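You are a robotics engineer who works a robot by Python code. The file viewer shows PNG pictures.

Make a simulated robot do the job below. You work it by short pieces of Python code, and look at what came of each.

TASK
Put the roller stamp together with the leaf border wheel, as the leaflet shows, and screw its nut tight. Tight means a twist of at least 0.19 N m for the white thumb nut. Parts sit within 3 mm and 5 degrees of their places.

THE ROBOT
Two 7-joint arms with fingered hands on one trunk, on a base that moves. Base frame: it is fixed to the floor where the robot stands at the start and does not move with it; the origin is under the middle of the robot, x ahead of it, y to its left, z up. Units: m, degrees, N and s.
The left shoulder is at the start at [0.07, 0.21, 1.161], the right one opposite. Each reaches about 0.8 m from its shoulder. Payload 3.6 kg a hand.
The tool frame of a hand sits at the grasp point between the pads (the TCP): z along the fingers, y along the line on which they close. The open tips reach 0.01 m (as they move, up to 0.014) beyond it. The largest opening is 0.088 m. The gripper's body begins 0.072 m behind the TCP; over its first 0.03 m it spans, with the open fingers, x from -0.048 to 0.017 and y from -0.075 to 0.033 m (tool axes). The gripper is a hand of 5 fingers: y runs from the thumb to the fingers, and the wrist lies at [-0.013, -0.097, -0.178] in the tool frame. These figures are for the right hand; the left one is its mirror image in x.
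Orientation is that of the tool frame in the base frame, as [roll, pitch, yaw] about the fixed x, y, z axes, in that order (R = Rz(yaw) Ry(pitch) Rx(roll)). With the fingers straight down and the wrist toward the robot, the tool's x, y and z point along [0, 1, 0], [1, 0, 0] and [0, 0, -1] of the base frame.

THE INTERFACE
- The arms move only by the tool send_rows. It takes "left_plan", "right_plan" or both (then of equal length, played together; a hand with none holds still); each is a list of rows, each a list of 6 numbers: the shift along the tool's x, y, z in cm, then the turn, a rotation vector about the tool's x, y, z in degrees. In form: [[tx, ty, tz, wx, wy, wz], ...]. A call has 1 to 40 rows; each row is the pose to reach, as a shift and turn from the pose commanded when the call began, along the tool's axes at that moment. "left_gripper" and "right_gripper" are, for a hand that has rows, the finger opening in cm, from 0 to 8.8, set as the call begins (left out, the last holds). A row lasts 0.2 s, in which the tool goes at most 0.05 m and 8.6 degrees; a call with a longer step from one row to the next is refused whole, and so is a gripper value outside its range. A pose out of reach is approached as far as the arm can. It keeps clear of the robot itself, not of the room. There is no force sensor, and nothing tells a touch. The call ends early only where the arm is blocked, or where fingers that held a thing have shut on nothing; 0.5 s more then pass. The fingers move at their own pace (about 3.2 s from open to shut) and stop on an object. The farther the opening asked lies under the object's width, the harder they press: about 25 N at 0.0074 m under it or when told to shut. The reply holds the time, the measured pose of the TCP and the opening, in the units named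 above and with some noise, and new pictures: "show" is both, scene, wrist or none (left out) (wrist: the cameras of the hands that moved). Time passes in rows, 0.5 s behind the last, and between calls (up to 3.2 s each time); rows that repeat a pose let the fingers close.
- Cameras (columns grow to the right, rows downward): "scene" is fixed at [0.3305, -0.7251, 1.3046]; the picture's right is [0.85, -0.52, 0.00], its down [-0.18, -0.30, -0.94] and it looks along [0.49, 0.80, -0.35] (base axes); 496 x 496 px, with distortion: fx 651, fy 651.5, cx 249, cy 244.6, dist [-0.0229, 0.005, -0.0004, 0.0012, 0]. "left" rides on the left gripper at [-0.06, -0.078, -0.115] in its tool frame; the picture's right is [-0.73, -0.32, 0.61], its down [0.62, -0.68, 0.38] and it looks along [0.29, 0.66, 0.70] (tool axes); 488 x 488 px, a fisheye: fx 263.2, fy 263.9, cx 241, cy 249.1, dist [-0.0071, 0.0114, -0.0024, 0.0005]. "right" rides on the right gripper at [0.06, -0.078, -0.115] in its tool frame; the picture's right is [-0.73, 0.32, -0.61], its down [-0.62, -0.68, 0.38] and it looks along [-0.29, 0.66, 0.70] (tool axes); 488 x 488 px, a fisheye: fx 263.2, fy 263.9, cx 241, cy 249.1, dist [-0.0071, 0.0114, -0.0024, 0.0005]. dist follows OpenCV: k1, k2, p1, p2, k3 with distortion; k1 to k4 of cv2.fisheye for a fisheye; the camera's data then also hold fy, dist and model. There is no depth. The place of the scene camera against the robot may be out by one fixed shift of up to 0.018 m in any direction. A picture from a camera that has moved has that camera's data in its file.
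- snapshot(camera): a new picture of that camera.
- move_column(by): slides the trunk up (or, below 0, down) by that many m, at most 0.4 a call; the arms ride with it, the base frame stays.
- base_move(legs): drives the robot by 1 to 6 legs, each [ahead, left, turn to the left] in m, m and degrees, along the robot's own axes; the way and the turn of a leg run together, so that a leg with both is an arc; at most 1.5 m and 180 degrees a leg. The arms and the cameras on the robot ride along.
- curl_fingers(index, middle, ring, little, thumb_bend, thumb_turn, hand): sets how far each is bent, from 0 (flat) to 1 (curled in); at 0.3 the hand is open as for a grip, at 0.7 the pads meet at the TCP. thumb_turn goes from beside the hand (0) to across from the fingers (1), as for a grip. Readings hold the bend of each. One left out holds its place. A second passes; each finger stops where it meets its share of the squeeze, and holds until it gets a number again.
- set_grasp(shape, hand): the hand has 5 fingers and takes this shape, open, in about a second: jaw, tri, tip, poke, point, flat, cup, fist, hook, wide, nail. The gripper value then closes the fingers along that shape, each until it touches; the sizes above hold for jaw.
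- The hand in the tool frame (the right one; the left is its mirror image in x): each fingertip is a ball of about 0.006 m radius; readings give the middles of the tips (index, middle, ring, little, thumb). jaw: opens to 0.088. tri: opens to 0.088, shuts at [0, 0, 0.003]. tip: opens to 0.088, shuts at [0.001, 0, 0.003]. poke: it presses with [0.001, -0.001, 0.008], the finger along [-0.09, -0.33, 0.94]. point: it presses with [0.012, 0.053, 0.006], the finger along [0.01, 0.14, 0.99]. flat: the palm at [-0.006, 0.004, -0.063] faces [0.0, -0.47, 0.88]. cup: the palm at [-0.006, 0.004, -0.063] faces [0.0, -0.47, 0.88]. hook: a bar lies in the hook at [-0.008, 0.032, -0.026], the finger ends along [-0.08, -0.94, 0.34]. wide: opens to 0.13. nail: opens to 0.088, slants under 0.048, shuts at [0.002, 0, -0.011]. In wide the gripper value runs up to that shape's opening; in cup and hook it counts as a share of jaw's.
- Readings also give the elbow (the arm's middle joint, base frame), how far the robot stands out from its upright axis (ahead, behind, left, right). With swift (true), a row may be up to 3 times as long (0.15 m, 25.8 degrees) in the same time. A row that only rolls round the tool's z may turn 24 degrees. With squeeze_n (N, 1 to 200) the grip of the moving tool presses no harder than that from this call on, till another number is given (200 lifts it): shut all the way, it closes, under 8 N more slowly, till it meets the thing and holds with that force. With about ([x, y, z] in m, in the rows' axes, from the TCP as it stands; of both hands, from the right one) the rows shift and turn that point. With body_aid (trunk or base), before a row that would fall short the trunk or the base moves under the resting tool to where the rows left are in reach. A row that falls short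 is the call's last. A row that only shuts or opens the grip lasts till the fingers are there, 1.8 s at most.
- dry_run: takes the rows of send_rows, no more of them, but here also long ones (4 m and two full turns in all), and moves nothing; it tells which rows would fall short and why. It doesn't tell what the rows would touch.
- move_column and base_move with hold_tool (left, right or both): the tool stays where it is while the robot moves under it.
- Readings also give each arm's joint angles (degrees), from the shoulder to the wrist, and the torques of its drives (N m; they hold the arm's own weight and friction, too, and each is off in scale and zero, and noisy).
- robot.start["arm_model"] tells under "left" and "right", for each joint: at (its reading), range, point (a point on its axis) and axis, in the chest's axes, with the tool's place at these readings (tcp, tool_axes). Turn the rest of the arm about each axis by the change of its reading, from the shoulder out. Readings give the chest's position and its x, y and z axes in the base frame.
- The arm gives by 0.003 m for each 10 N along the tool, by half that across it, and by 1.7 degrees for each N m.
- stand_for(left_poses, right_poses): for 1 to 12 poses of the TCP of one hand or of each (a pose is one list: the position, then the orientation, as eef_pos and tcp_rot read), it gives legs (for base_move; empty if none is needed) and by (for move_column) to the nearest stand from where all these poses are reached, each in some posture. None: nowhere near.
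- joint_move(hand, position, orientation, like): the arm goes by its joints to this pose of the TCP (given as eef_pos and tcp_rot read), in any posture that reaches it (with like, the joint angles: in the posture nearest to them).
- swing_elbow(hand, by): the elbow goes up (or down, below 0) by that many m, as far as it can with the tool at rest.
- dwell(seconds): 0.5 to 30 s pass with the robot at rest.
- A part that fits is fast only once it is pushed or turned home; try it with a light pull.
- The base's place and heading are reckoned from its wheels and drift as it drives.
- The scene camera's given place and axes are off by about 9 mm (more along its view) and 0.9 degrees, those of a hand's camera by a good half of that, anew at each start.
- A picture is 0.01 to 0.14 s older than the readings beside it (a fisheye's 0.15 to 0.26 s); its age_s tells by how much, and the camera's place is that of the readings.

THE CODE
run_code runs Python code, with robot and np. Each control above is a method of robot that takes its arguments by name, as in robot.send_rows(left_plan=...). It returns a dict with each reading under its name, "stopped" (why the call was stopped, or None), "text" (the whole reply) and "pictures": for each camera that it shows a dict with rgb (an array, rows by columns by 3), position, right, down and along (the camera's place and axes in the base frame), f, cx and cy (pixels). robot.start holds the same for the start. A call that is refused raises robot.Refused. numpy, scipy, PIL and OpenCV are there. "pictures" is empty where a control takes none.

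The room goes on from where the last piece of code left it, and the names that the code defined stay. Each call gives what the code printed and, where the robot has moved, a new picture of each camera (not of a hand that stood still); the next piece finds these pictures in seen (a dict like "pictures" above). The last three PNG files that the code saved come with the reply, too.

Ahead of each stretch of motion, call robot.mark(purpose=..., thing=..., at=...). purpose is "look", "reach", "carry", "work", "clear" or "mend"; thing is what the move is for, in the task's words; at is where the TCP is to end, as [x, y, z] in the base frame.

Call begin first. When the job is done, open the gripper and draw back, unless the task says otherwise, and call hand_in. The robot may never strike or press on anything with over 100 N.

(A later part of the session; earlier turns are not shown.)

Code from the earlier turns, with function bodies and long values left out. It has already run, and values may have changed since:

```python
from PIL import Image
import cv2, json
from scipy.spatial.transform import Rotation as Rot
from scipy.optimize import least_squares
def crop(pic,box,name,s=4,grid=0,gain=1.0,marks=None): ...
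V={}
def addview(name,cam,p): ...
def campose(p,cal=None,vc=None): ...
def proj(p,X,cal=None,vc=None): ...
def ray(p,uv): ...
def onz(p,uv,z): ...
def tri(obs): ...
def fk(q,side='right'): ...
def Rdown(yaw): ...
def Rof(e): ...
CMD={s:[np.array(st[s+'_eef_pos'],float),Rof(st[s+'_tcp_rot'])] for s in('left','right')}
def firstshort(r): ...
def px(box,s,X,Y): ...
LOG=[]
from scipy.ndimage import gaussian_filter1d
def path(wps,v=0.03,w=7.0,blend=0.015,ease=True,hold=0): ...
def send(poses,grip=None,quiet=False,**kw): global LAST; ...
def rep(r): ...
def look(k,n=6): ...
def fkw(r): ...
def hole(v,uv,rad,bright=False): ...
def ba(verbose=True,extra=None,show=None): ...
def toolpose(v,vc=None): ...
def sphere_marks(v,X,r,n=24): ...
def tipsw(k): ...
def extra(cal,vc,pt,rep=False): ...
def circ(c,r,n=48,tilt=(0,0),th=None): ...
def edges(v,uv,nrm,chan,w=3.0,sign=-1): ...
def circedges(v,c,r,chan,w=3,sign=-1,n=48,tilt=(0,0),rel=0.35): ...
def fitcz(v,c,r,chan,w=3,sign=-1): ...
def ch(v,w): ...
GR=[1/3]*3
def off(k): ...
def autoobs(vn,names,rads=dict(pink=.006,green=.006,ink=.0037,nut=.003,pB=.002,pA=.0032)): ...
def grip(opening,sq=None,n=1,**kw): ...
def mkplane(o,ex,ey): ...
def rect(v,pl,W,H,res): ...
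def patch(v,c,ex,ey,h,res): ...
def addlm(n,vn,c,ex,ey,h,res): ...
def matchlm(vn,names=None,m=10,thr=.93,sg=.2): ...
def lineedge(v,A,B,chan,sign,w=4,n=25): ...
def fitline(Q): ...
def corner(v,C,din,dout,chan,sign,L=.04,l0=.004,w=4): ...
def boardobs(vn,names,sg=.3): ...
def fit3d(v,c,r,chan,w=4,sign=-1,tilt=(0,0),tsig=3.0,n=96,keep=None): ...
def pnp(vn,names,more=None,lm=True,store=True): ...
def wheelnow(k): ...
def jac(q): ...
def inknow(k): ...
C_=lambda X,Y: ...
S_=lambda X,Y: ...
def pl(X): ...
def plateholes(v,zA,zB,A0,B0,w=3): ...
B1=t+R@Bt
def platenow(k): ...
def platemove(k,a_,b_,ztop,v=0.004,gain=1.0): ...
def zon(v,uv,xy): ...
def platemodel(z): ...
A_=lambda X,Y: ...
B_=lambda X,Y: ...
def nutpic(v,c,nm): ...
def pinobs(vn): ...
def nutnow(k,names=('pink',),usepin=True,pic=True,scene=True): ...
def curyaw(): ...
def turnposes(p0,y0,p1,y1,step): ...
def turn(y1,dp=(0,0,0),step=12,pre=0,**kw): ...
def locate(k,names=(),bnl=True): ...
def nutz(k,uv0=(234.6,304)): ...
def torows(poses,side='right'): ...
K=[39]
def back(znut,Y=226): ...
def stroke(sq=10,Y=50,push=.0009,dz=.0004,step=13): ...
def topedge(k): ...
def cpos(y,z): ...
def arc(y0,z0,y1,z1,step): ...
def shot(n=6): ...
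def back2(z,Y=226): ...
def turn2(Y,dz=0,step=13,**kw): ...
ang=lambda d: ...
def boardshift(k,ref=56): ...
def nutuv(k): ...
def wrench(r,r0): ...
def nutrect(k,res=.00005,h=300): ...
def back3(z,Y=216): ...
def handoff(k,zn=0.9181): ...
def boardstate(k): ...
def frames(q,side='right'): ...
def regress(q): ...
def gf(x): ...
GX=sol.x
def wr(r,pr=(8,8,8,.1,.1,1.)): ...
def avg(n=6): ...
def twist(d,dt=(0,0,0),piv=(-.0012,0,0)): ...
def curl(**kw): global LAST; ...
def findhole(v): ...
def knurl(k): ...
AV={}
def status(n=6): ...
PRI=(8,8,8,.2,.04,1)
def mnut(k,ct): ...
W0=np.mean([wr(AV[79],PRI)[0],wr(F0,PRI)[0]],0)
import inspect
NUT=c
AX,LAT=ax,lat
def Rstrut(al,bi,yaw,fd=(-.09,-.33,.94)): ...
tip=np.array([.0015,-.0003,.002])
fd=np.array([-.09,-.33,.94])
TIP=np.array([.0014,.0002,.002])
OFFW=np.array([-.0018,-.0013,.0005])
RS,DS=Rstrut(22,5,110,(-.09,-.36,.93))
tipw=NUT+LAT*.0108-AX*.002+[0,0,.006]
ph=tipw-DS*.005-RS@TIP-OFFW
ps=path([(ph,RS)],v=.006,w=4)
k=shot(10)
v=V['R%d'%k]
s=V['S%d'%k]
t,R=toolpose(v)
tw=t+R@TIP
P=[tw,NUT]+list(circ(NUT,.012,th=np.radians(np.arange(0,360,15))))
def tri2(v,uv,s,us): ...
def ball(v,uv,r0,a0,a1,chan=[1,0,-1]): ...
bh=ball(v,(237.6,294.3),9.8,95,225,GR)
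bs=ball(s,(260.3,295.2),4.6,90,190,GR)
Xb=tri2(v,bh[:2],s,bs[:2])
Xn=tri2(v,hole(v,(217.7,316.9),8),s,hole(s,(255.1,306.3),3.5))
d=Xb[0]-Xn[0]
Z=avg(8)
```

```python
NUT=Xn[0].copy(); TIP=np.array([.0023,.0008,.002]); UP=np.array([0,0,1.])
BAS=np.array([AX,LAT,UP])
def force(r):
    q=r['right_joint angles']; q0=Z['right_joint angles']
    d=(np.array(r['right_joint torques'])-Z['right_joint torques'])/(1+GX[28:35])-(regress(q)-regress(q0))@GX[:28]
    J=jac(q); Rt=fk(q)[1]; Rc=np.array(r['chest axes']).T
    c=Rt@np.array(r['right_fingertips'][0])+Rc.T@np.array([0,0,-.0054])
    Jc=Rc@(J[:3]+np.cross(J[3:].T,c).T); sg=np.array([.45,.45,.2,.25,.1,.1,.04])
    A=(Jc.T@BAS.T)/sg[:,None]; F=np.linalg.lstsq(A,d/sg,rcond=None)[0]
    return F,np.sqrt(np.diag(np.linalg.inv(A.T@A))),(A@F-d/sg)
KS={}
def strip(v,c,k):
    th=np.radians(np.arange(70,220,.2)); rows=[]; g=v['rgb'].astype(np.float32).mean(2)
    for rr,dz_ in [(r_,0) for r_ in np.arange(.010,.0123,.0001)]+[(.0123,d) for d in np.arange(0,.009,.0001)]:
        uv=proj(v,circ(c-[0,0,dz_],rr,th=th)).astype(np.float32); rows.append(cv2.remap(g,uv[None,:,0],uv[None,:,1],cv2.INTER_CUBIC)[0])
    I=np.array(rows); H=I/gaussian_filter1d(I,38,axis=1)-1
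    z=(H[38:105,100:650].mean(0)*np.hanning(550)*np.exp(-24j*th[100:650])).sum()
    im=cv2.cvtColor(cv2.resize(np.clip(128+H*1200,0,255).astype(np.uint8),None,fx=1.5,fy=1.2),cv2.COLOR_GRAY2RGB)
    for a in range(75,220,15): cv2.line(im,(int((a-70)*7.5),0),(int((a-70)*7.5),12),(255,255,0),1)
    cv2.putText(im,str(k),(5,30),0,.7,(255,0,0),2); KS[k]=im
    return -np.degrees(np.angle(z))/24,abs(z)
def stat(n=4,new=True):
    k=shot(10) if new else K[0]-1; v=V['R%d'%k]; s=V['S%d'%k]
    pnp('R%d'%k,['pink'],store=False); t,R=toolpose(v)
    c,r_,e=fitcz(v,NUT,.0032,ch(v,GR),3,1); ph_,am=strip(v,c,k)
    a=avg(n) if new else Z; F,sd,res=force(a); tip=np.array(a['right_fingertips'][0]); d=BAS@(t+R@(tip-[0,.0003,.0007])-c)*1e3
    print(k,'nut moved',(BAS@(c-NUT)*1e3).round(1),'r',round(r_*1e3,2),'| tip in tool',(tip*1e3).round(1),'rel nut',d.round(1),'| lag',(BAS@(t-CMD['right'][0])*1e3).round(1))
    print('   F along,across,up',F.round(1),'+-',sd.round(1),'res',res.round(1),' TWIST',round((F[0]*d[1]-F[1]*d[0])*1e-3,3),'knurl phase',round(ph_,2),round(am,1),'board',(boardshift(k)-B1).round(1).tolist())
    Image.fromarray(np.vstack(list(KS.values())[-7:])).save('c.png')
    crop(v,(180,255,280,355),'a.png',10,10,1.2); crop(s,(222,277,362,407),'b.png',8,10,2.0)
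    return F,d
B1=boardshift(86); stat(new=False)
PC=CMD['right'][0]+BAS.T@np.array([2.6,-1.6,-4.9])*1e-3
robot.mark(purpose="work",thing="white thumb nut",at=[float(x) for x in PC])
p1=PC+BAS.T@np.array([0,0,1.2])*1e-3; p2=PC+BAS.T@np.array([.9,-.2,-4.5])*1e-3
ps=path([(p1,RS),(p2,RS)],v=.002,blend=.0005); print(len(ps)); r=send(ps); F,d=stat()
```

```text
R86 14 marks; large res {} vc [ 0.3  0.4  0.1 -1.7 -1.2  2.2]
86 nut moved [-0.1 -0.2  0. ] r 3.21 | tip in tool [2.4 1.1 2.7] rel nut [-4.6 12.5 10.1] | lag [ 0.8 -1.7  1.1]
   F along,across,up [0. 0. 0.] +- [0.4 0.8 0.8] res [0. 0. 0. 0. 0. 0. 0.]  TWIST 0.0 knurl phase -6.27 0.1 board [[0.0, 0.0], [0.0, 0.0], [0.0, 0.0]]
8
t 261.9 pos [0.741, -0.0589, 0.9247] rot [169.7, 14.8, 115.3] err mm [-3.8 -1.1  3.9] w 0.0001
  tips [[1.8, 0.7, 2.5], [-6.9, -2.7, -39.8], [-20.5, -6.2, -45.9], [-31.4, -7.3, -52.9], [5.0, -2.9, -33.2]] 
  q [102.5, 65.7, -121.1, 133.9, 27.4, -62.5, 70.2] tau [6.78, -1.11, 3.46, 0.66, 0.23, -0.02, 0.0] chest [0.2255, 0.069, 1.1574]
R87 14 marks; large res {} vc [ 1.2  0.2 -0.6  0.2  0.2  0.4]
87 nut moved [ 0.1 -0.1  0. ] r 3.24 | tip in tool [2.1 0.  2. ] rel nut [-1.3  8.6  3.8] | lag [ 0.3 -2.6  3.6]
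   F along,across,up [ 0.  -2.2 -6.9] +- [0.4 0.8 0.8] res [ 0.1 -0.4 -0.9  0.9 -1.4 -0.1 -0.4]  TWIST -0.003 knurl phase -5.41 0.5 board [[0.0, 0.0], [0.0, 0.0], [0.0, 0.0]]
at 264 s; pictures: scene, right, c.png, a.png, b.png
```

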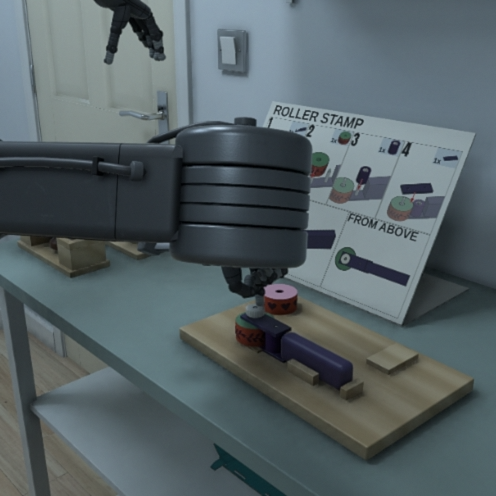

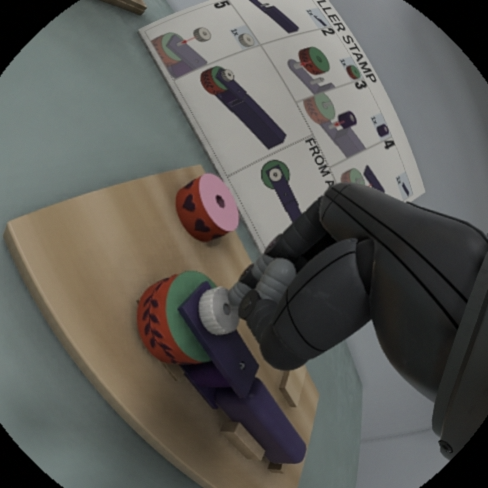

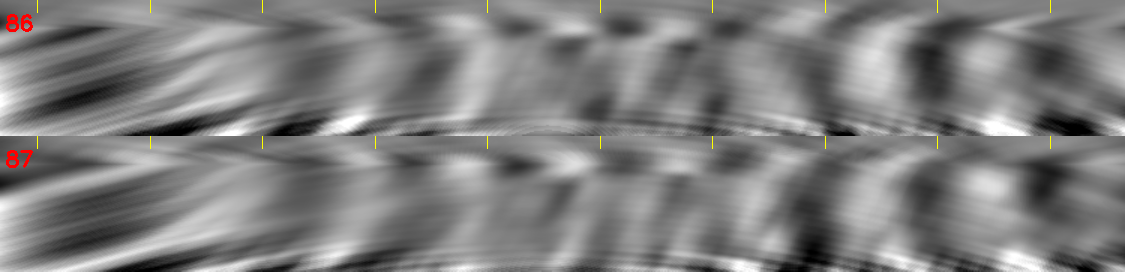

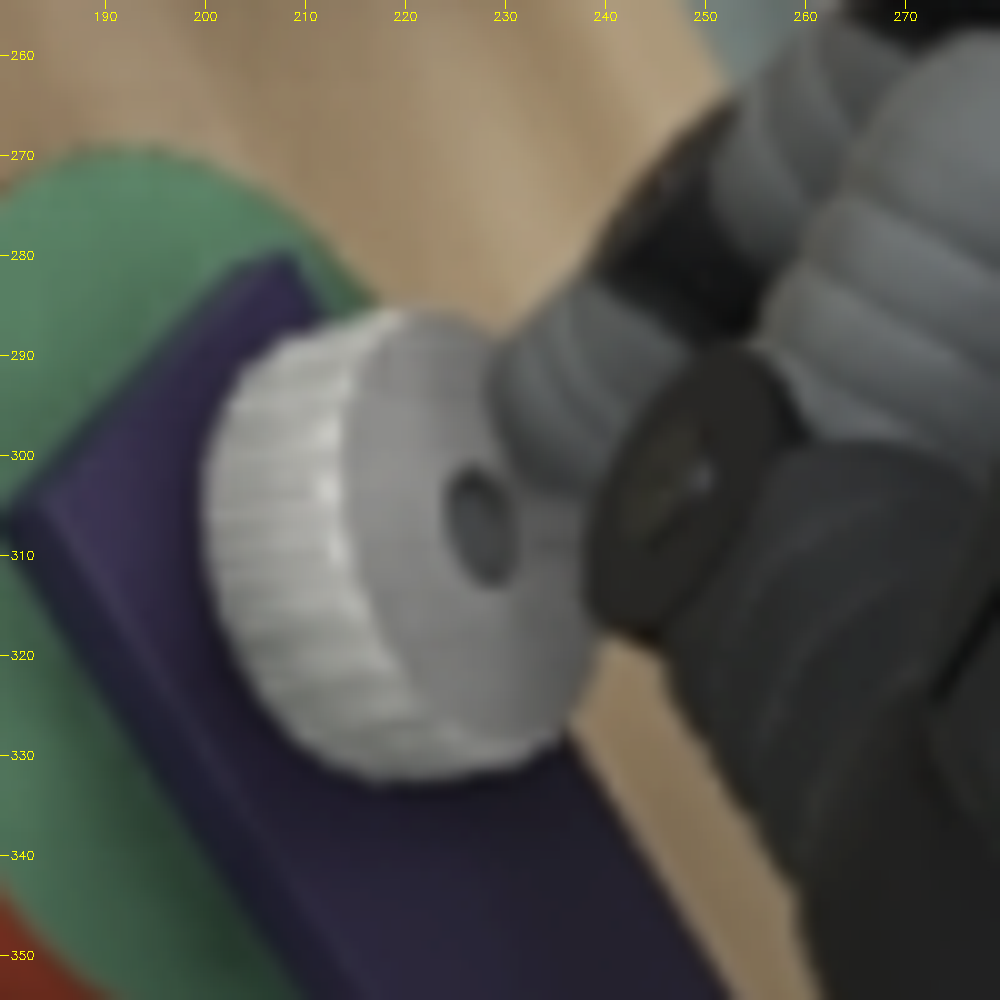

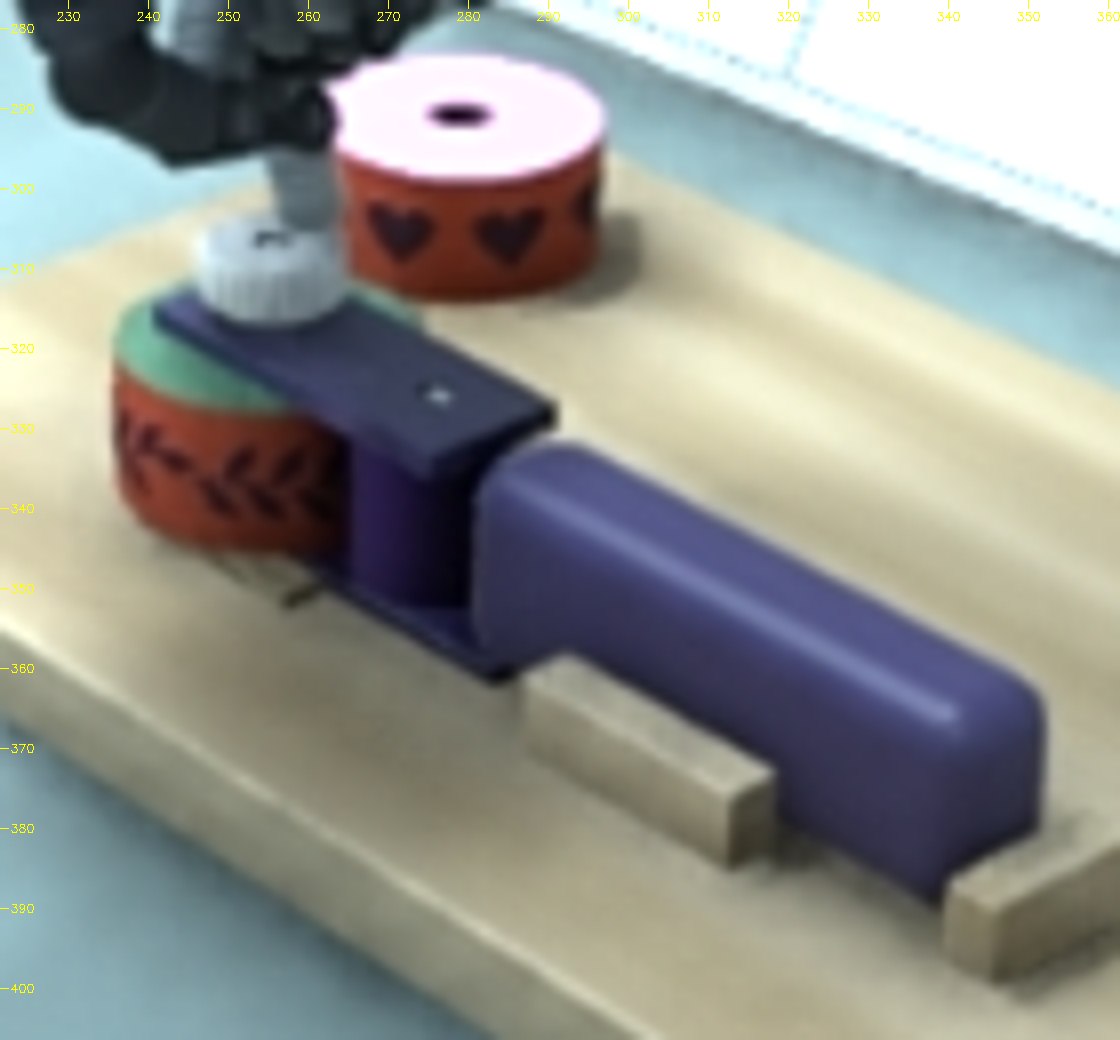

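```python
def lever(k,guess=None):
    v=V['R%d'%k]; s=V['S%d'%k]; t,R=toolpose(v)
    bh=ball(v,(237.6,294.3) if guess is None else guess,9.8,150,235,GR)
    c,r_,e=fitcz(v,NUT,.0032,ch(v,GR),3,1)
    o,dd=ray(v,bh[:2]); dd=np.ravel(dd)/np.linalg.norm(dd); X=o+dd*DB
    Xz=onz(v,bh[:2],c[2]+.0052)
    print(k,'ball px',bh.round(2),'by range',(BAS@(X-c)*1e3).round(1),'by height',(BAS@(Xz-c)*1e3).round(1),'ray',(BAS@dd).round(2),'scene px',proj(s,X)[0].round(1),proj(s,Xz)[0].round(1))
    return X,Xz,c
DB=np.linalg.norm(Xb[0]-campose(V['R86'])[0]); lever(86); X,Xz,c=lever(87)
print(BAS@RS)
crop(V['S87'],(240,290,272,322),'b.png',30,2,1.8,marks=proj(V['S87'],[X,Xz,c]))
crop(V['R87'],(196,280,256,340),'a.png',16,5,1.3,marks=proj(V['R87'],[X,c]+list(circ(c,.0123,th=np.radians(np.arange(0,360,7.5))))+list(circ(c-[0,0,.009],.0123,th=np.radians(np.arange(0,360,7.5))))))
```

```text
86 ball px [237.56 294.29   9.72] by range [-4.6 12.3 10.1] by height [-1.6 19.4  5.2] ray [ 0.32  0.78 -0.54] scene px [260.1 295.9] [265.6 298.5]
87 ball px [236.16 293.82   8.35] by range [-2.4  9.2  2.6] by height [-3.9  5.4  5.2] ray [ 0.32  0.78 -0.54] scene px [259.6 302.2] [256.6 300.8]
[[-0.9259 -0.3296  0.1848]
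 [-0.2814  0.9278  0.2449]
 [-0.2522  0.1747 -0.9518]]
at 264 s; pictures: b.png, a.png
```

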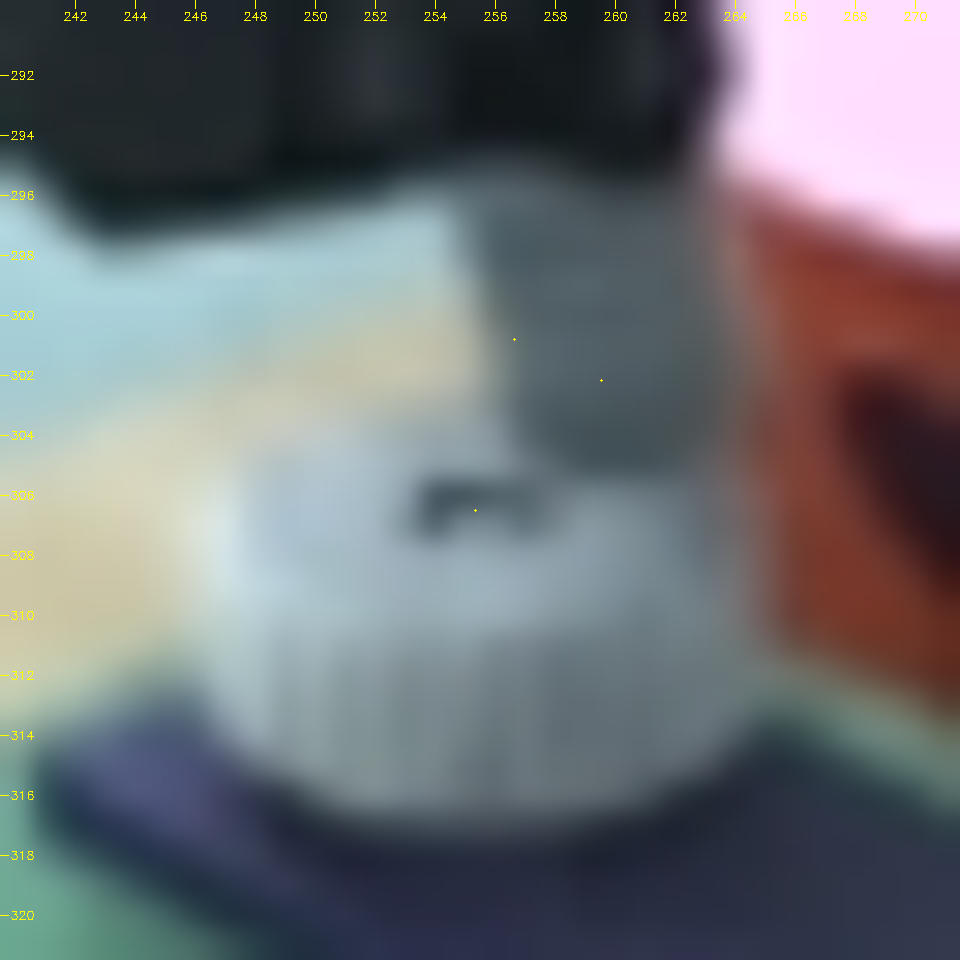

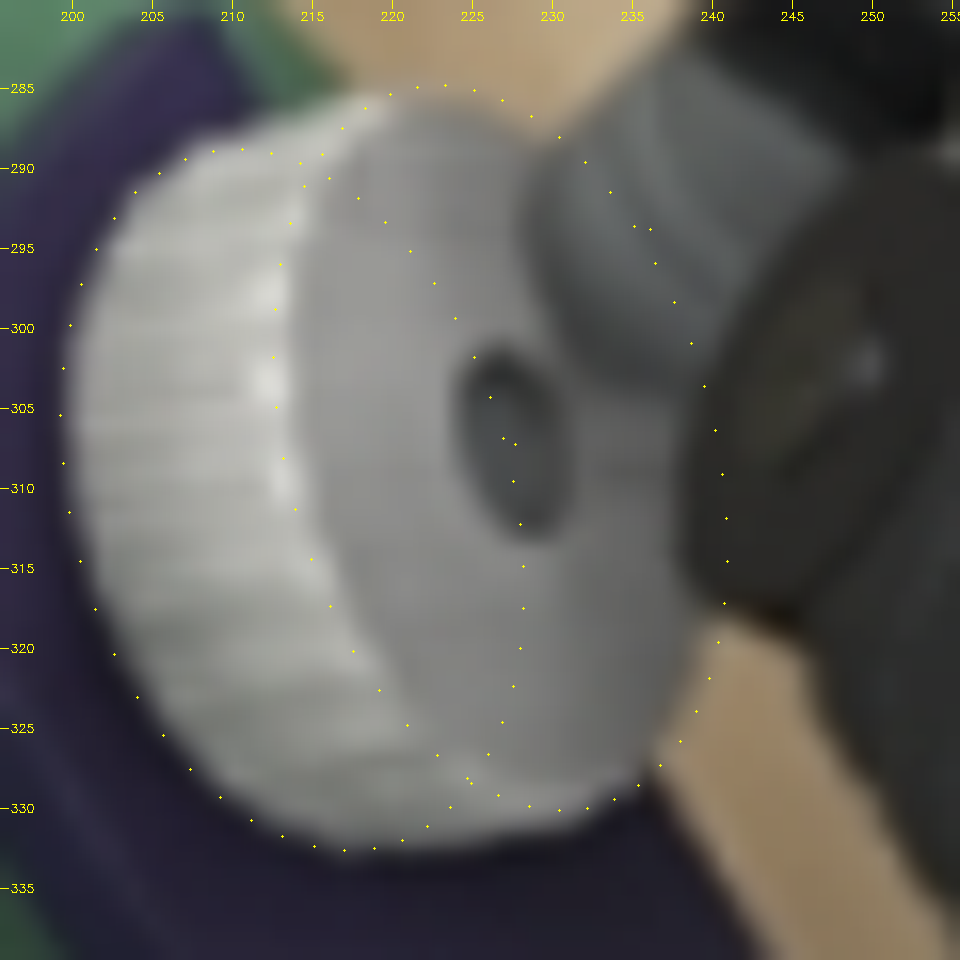

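```python
def force4(r):
    q=r['right_joint angles']; q0=Z['right_joint angles']
    d=(np.array(r['right_joint torques'])-Z['right_joint torques'])/(1+GX[28:35])
    J=jac(q); Rt=fk(q)[1]; Rc=np.array(r['chest axes']).T
    c=Rt@np.array(r['right_fingertips'][0])+Rc.T@np.array([0,0,-.004])
    Jc=Rc@(J[:3]+np.cross(J[3:].T,c).T); sg=np.array([.45,.45,.2,.25,.1,.1,.03])
    A=np.c_[Jc.T@BAS.T,(Rc@J[3:]).T@(-UP)]/sg[:,None]; F=np.linalg.lstsq(A,d/sg,rcond=None)[0]
    return F,np.sqrt(np.diag(np.linalg.inv(A.T@A))),(A@F-d/sg)
def stat(n=3):
    k=shot(10); v=V['R%d'%k]; s=V['S%d'%k]
    pnp('R%d'%k,[],store=False); t,R=toolpose(v)
    c,r_,e=fitcz(v,NUT,.0032,ch(v,GR),3,1); ph_,am=strip(v,c,k)
    a=avg(n); AV[k]=a; F,sd,res=force4(a); tip=np.array(a['right_fingertips'][0]); d=BAS@(t+R@tip-c)*1e3
    print(k,'nut moved',(BAS@(c-NUT)*1e3).round(1),'r',round(r_*1e3,2),'| tip in tool',(tip*1e3).round(1),'rel nut',d.round(1),'rigid',(BAS@(t+R@TIP-c)*1e3).round(1),'| lag',(BAS@(t-CMD['right'][0])*1e3).round(1))
    print('   F along,across,up,spin',F.round(2),'+-',sd.round(2),'res',res.round(1),'F3',force(a)[0].round(1),'\n   TWIST from force',round((F[0]*d[1]-F[1]*d[0])*1e-3,3),'board',(boardshift(k)-B1).round(1).tolist())
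    Image.fromarray(np.vstack(list(KS.values())[-7:])).save('c.png')
    crop(v,(180,255,280,355),'a.png',10,10,1.2); crop(s,(222,277,362,407),'b.png',8,10,2.0)
    return F,d
def push(dl,spin=0,n=None):
    p0,R0_=CMD['right']; dw=BAS.T@np.array(dl)*1e-3; n=n or max(2,int(np.ceil(np.linalg.norm(dl)/1.5))); ps=[]
    for i in range(1,n+1):
        Rn=Rot.from_rotvec(DS*np.radians(spin)*i/n).as_matrix()@R0_; ps.append((p0+R0_@TIP-Rn@TIP+dw*i/n,Rn))
    return send(ps)
r=push([2.4,1.3,-6.3],spin=3); F,d=stat()
```

```text
t 264.9 pos [0.7446, -0.0587, 0.9234] rot [168.3, 15.4, 112.5] err mm [-1.6  1.3  8.9] w 0.0001
  tips [[3.0, -3.9, 1.0], [-6.9, -2.7, -39.8], [-20.5, -6.2, -45.9], [-31.4, -7.3, -52.9], [5.0, -2.9, -33.2]] 
  q [101.0, 64.9, -120.6, 133.8, 24.6, -65.0, 73.4] tau [-0.8, -0.37, -2.91, 1.24, 3.81, -0.69, -0.07] chest [0.2261, 0.0704, 1.1574]
R88 13 marks; large res {} vc [ 0.1  1.   0.1  0.1 -0.8 -1.2]
88 nut moved [-0.1 -1.6  0. ] r 3.23 | tip in tool [ 3.  -3.9  1. ] rel nut [-1.4  9.   2.4] rigid [-1.9 13.9  2.6] | lag [-2.4 -1.2  9.3]
   F along,across,up,spin [  4.31 -10.97 -19.33   0.27] +- [0.41 0.82 0.79 0.04] res [-0.7  0.7 -3.1  3.1 -5.  -0.9  0.8] F3 [  3.7  -9.9 -20.7] 
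   TWIST from force 0.024 board [[0.0, 0.0], [0.0, 0.0], [0.0, 0.0]]
at 266 s; pictures: scene, c.png, a.png, b.png
```

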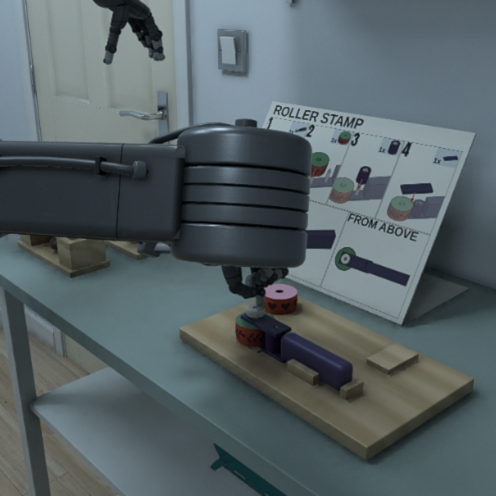

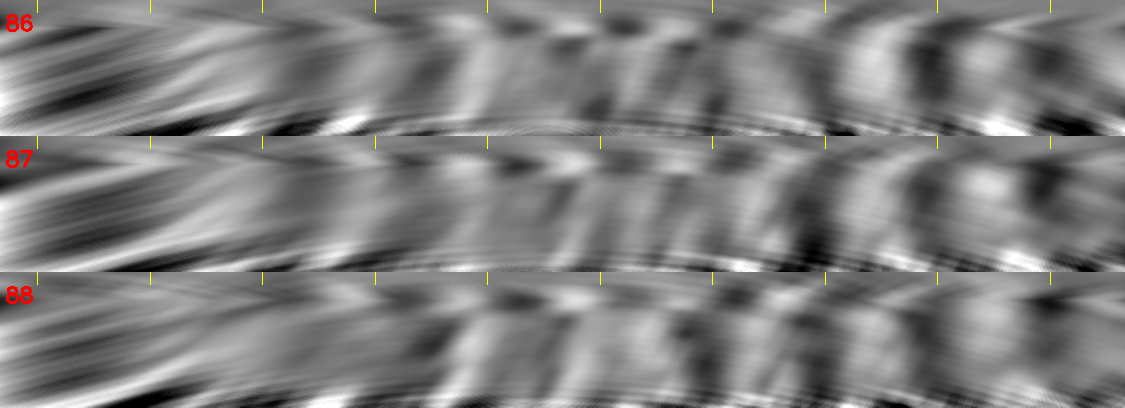

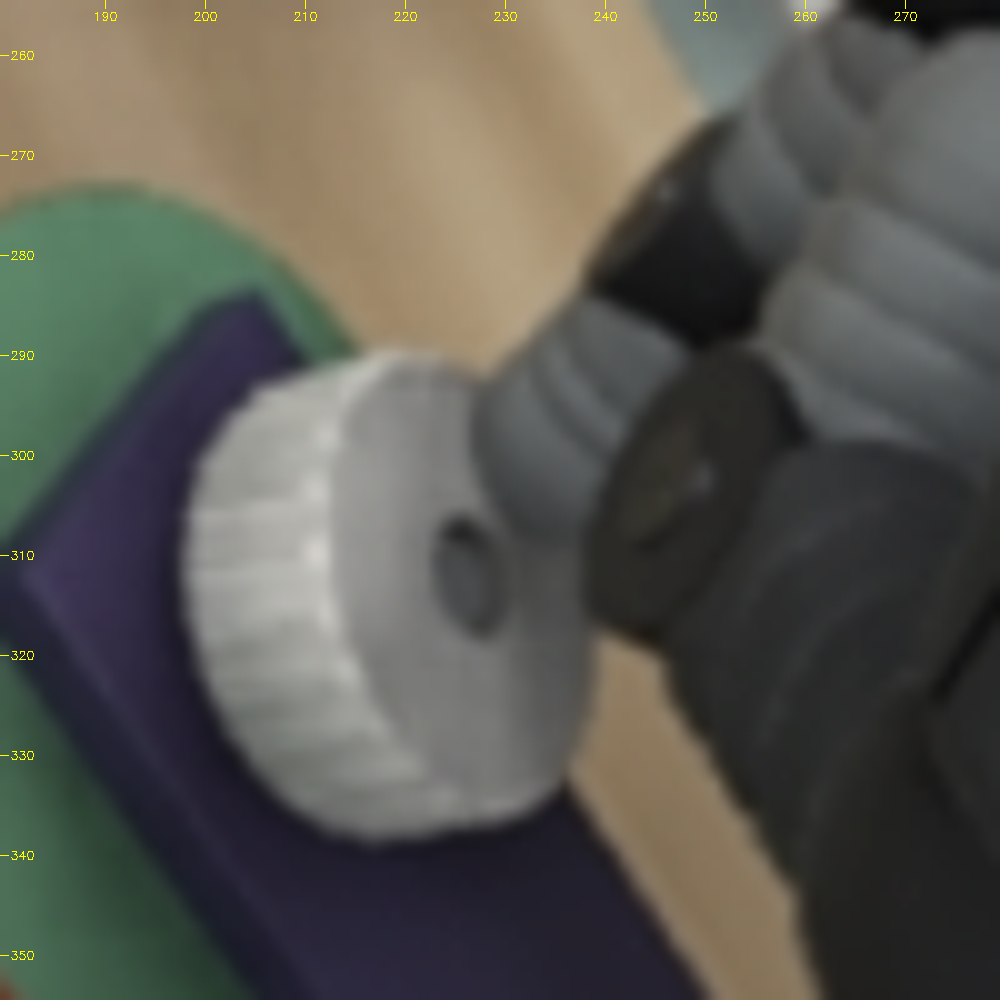

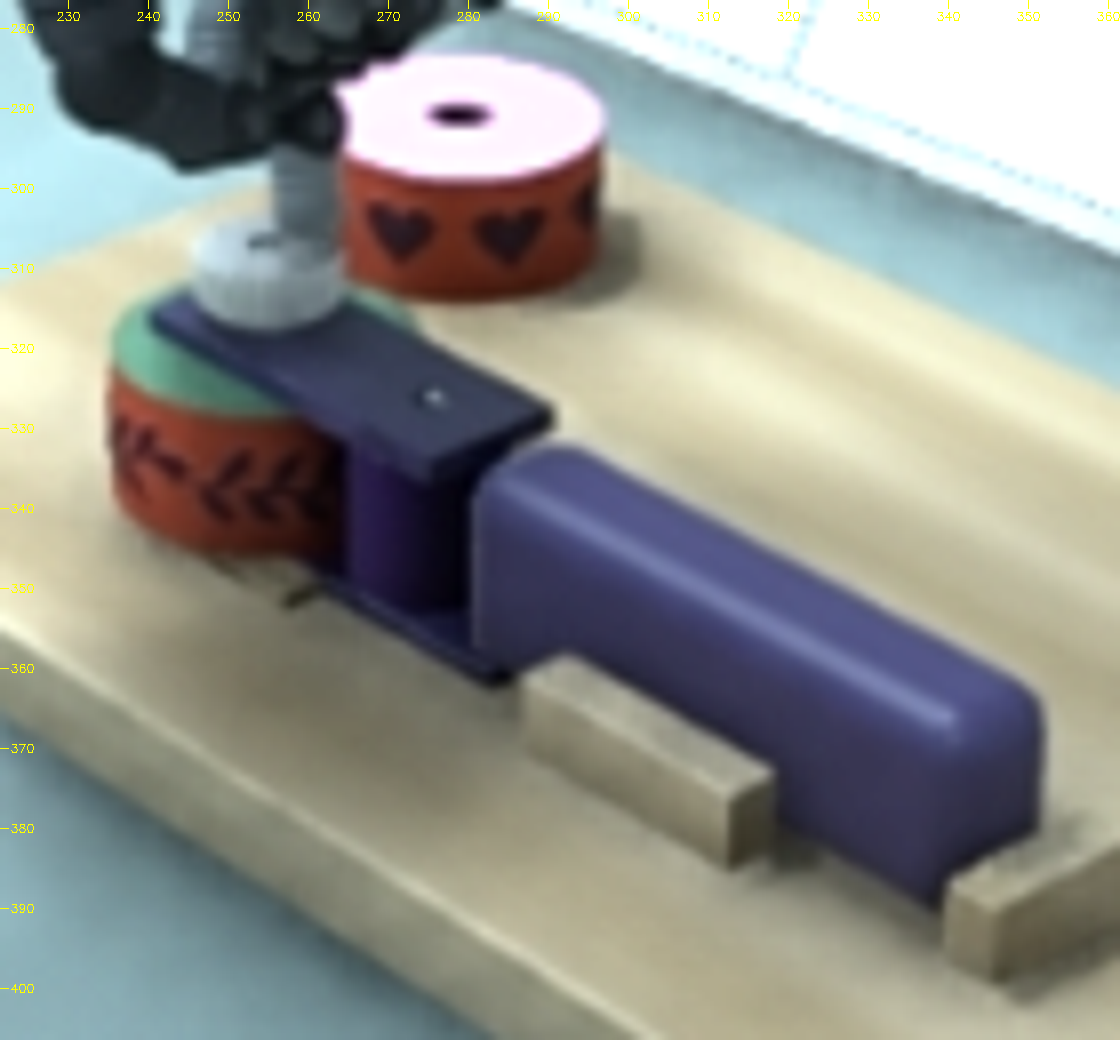

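```python
def force5(r,spin=True,sc=.04,usegx=0):
    q=r['right_joint angles']
    d=(np.array(r['right_joint torques'])-Z['right_joint torques'])/(1+usegx*GX[28:35])
    J=jac(q); Rt=fk(q)[1]; Rc=np.array(r['chest axes']).T
    c=Rt@np.array(r['right_fingertips'][0])+Rc.T@np.array([0,0,-.004])
    Jc=Rc@(J[:3]+np.cross(J[3:].T,c).T); sg=np.hypot(np.array([.45,.45,.2,.25,.09,.09,.02]),sc*d)
    A0=np.c_[Jc.T@BAS.T,(Rc@J[3:]).T@(-UP)]
    if not spin: A0=A0[:,:3]
    A=A0/sg[:,None]; F=np.linalg.lstsq(A,d/sg,rcond=None)[0]
    return F,np.sqrt(np.diag(np.linalg.inv(A.T@A))),(A@F-d/sg),A0,d
a=AV[88]
for sp in(1,0):
  for g in(0,1):
    F,sd,res,A0,d=force5(a,sp,usegx=g); print(sp,g,F.round(2),sd.round(2),res.round(1))
F,sd,res,A0,d=force5(a); print(A0.round(3),d.round(2),a['sd'])
for k in(86,87,88): print(k,off(k))
for p,R,r in LOG[-3:]:
    Rm=Rot.from_euler('xyz',r['right_tcp_rot'],degrees=True).as_matrix(); print(np.degrees(Rot.from_matrix(Rm@R.T).as_rotvec()).round(2),r['right_joint torques'])
print(a['right_tcp_rot'],a['right_eef_pos'],a['right_bend'],a['right_joint torques'])
```

```text
1 0 [  4.19  -9.28 -20.03   0.23] [0.39 0.9  1.03 0.03] [-1.3  0.4 -2.   1.3 -4.4 -0.4  0.2]
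1 1 [  4.07  -8.95 -20.87   0.22] [0.39 0.9  1.04 0.03] [-0.8  0.4 -1.7  1.  -3.1 -0.2  0.2]
0 0 [  3.06  -7.44 -21.19] [0.35 0.86 1.01] [-1.3 -1.  -1.6  1.2 -5.3  3.6 -4.7]
0 1 [  2.97  -7.18 -22.  ] [0.35 0.86 1.03] [-0.8 -0.9 -1.3  0.9 -4.1  3.7 -4.6]
[[-0.016  0.238  0.407 -0.002]
 [ 0.354  0.002 -0.004  0.982]
 [-0.148  0.209  0.359 -0.083]
 [-0.29  -0.303  0.015 -0.933]
 [-0.003 -0.142 -0.117  0.311]
 [-0.201 -0.016 -0.006 -0.772]
 [-0.04   0.001  0.002  0.634]] [-9.67  1.58 -8.95  0.76  4.63 -0.71 -0.09] [0.2113 0.255  0.3032 0.1286 0.0917 0.0321 0.0153]
86 (array([-0.0015, -0.0011,  0.0011]), array([ 0.1001,  0.4899, -0.5527]))
87 (array([-0.0025, -0.0006,  0.0036]), array([-0.2302, -0.0182, -0.042 ]))
88 (array([-0.0016,  0.0022,  0.0093]), array([-0.1555, -0.2227,  0.4962]))
[-0.21  0.22 -0.01] [8.68, -2.0, 5.59, 0.93, -0.77, 0.03, -0.01]
[-0.22  0.01  0.04] [6.78, -1.11, 3.46, 0.66, 0.23, -0.02, 0.0]
[-0.15 -0.32  0.37] [-0.8, -0.37, -2.91, 1.24, 3.81, -0.69, -0.07]
[168.3, 15.4, 112.4] [0.7447, -0.0587, 0.9234] [0.73, 0.93, 0.95, 0.96, 1.0, 1.0] [-0.5567 -0.1167 -3.26    1.3867  3.91   -0.6533 -0.0833]
at 266 s; pictures: none, as the robot has not moved
```

```python
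force4=lambda a: force5(a,True,.05,1)[:3]
r=push([4.2,-3.2,-2.6],spin=.5); F,d=stat(); print(AV[K[0]-1]['right_joint torques']-Z['right_joint torques'])
```

```text
t 267.2 pos [0.7426, -0.0601, 0.9243] rot [167.8, 15.4, 111.7] err mm [-1.1  4.5 12.4] w 0.0001
  tips [[1.7, -1.4, 2.5], [-6.9, -2.7, -39.8], [-20.5, -6.2, -45.9], [-31.4, -7.3, -52.9], [5.0, -2.9, -33.2]] 
  q [100.6, 65.6, -120.5, 134.5, 23.5, -65.6, 74.1] tau [-2.09, 2.49, -5.37, 0.39, 4.68, -1.9, -0.24] chest [0.2256, 0.0728, 1.1567]
R89 13 marks; large res {} vc [-0.6  0.1 -0.1  0.   0.1 -0.3]
89 nut moved [ 0.7 -1.2  0. ] r 3.22 | tip in tool [ 1.7 -1.4  2.5] rel nut [0.3 9.8 1.9] rigid [-1.  11.6  2.7] | lag [-4.9  0.1 11.9]
   F along,across,up,spin [ 10.34 -11.74 -22.74   0.34] +- [0.51 0.98 1.28 0.04] res [-0.6  0.2 -1.2  0.5 -2.2 -0.2  0.1] F3 [ 10.  -12.6 -22.6] 
   TWIST from force 0.105 board [[0.0, 0.0], [0.0, 0.0], [0.0, 0.0]]
[-11.1792   4.1079 -11.0633  -0.3512   5.3933  -2.0308  -0.2496]
at 268 s; pictures: scene, c.png, a.png, b.png
```

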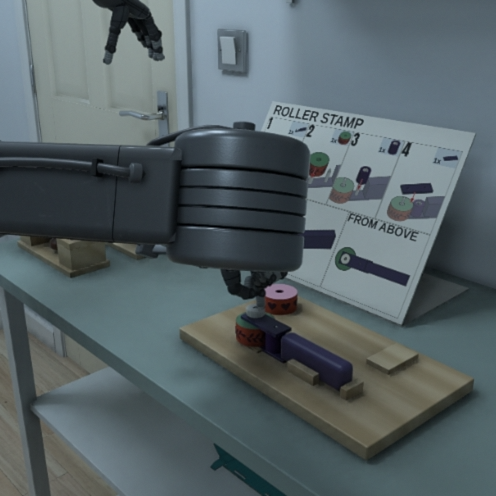

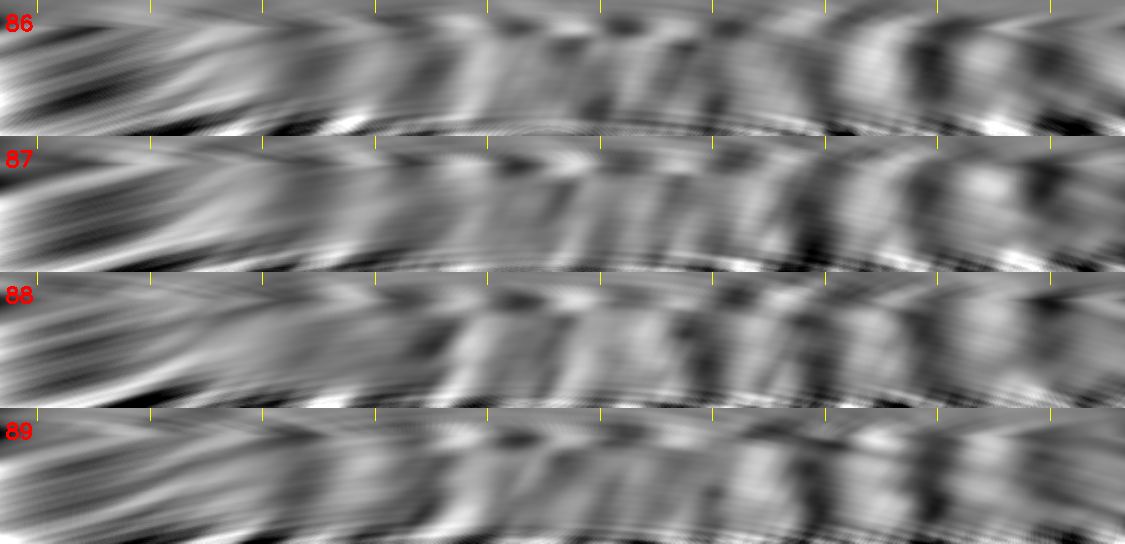

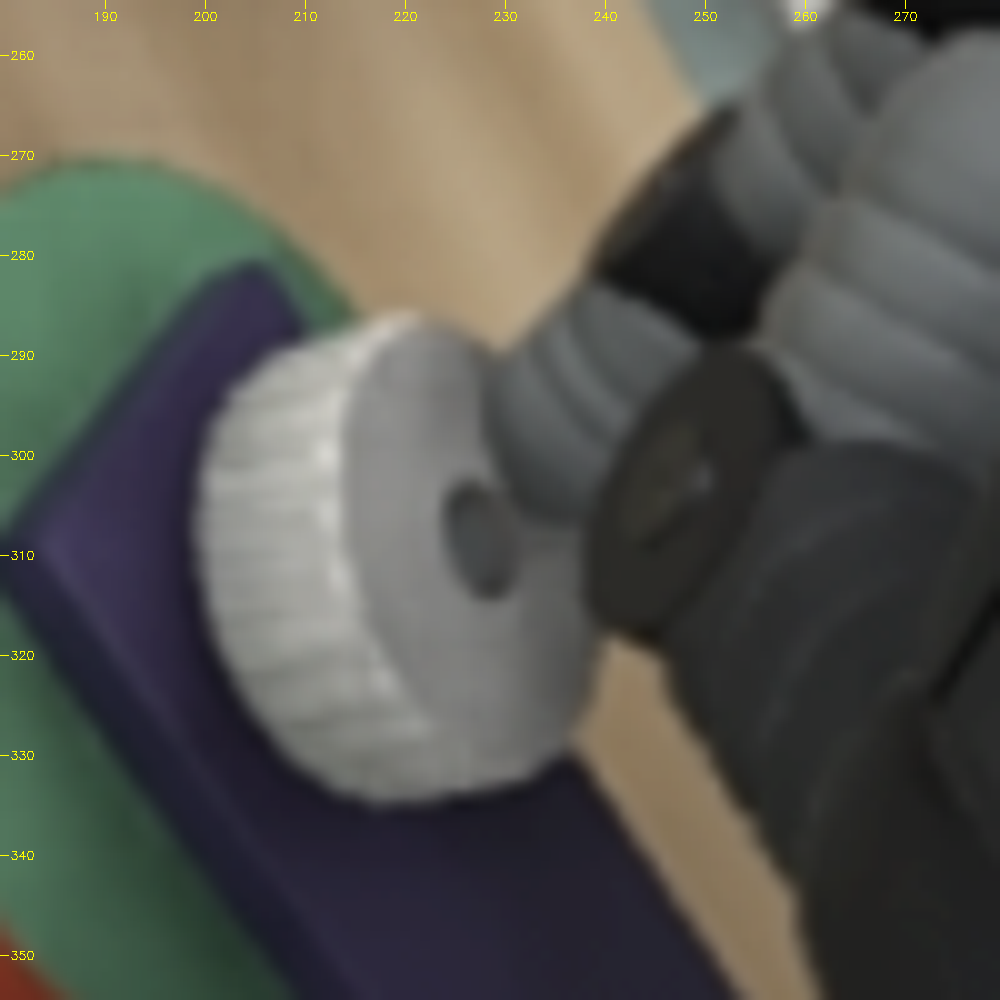

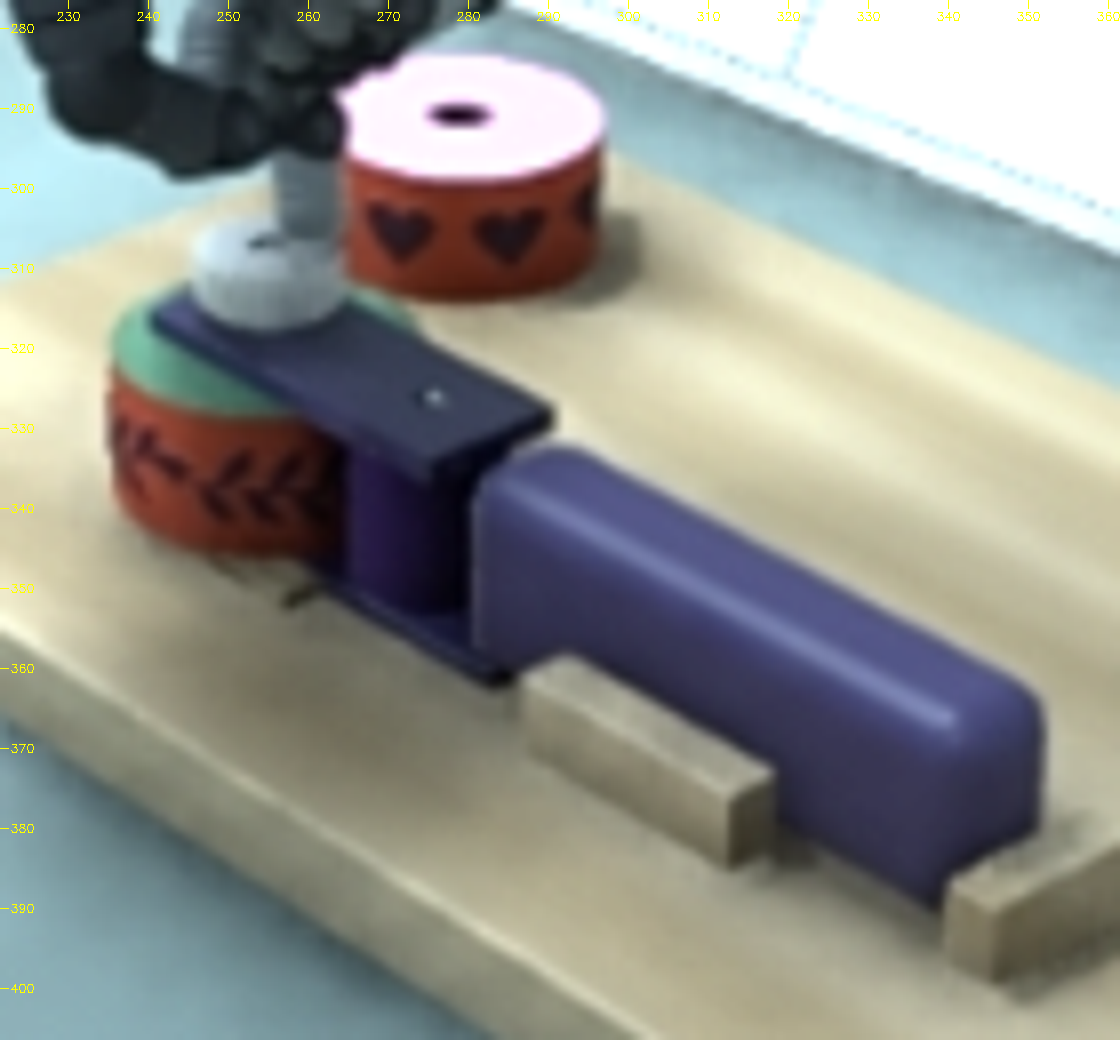

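```python
def rotlag(a):
    Rm=Rot.from_euler('xyz',a['right_tcp_rot'],degrees=True).as_matrix(); return np.degrees(Rot.from_matrix(Rm@CMD['right'][1].T).as_rotvec()).round(2)
print('rot lag',rotlag(AV[89]))
r=push([0,0,0],spin=-.8); F,d=stat(); print(AV[K[0]-1]['right_joint torques']-Z['right_joint torques'],'rot lag',rotlag(AV[K[0]-1]))
```

```text
rot lag [ 0.04 -0.58  0.17]
t 268.9 pos [0.7423, -0.0604, 0.9243] rot [167.8, 15.1, 112.3] err mm [-1.4  4.2 12.4] w 0.0001
  tips [[1.9, -0.9, 1.9], [-6.9, -2.7, -39.8], [-20.5, -6.2, -45.9], [-31.4, -7.3, -52.9], [5.0, -2.9, -33.2]] 
  q [100.6, 66.0, -120.6, 134.5, 23.5, -64.8, 73.5] tau [-1.54, 2.42, -5.42, 0.36, 4.55, -1.96, -0.27] chest [0.2256, 0.0727, 1.1566]
R90 14 marks; large res {'f12': [0.9, 1.3]} vc [-0.7 -0.7  0.2 -1.8  0.9  0.7]
90 nut moved [ 1.3 -1.3  0. ] r 3.23 | tip in tool [ 1.9 -0.9  1.9] rel nut [0.2 9.9 2.4] rigid [-0.6 11.4  2.6] | lag [-4.  -0.2 11.8]
   F along,across,up,spin [ 10.29 -11.7  -22.3    0.33] +- [0.52 0.99 1.27 0.04] res [-0.7  0.3 -1.1  0.5 -2.2 -0.2  0.1] F3 [ 10.1 -12.6 -22.2] 
   TWIST from force 0.104 board [[0.0, 0.0], [0.0, 0.0], [0.0, 0.0]]
[-10.9025   4.0546 -10.9867  -0.3712   5.27    -2.0508  -0.2529] rot lag [ 0.3  -0.77  0.13]
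at 270 s; pictures: scene, c.png, a.png, b.png
```

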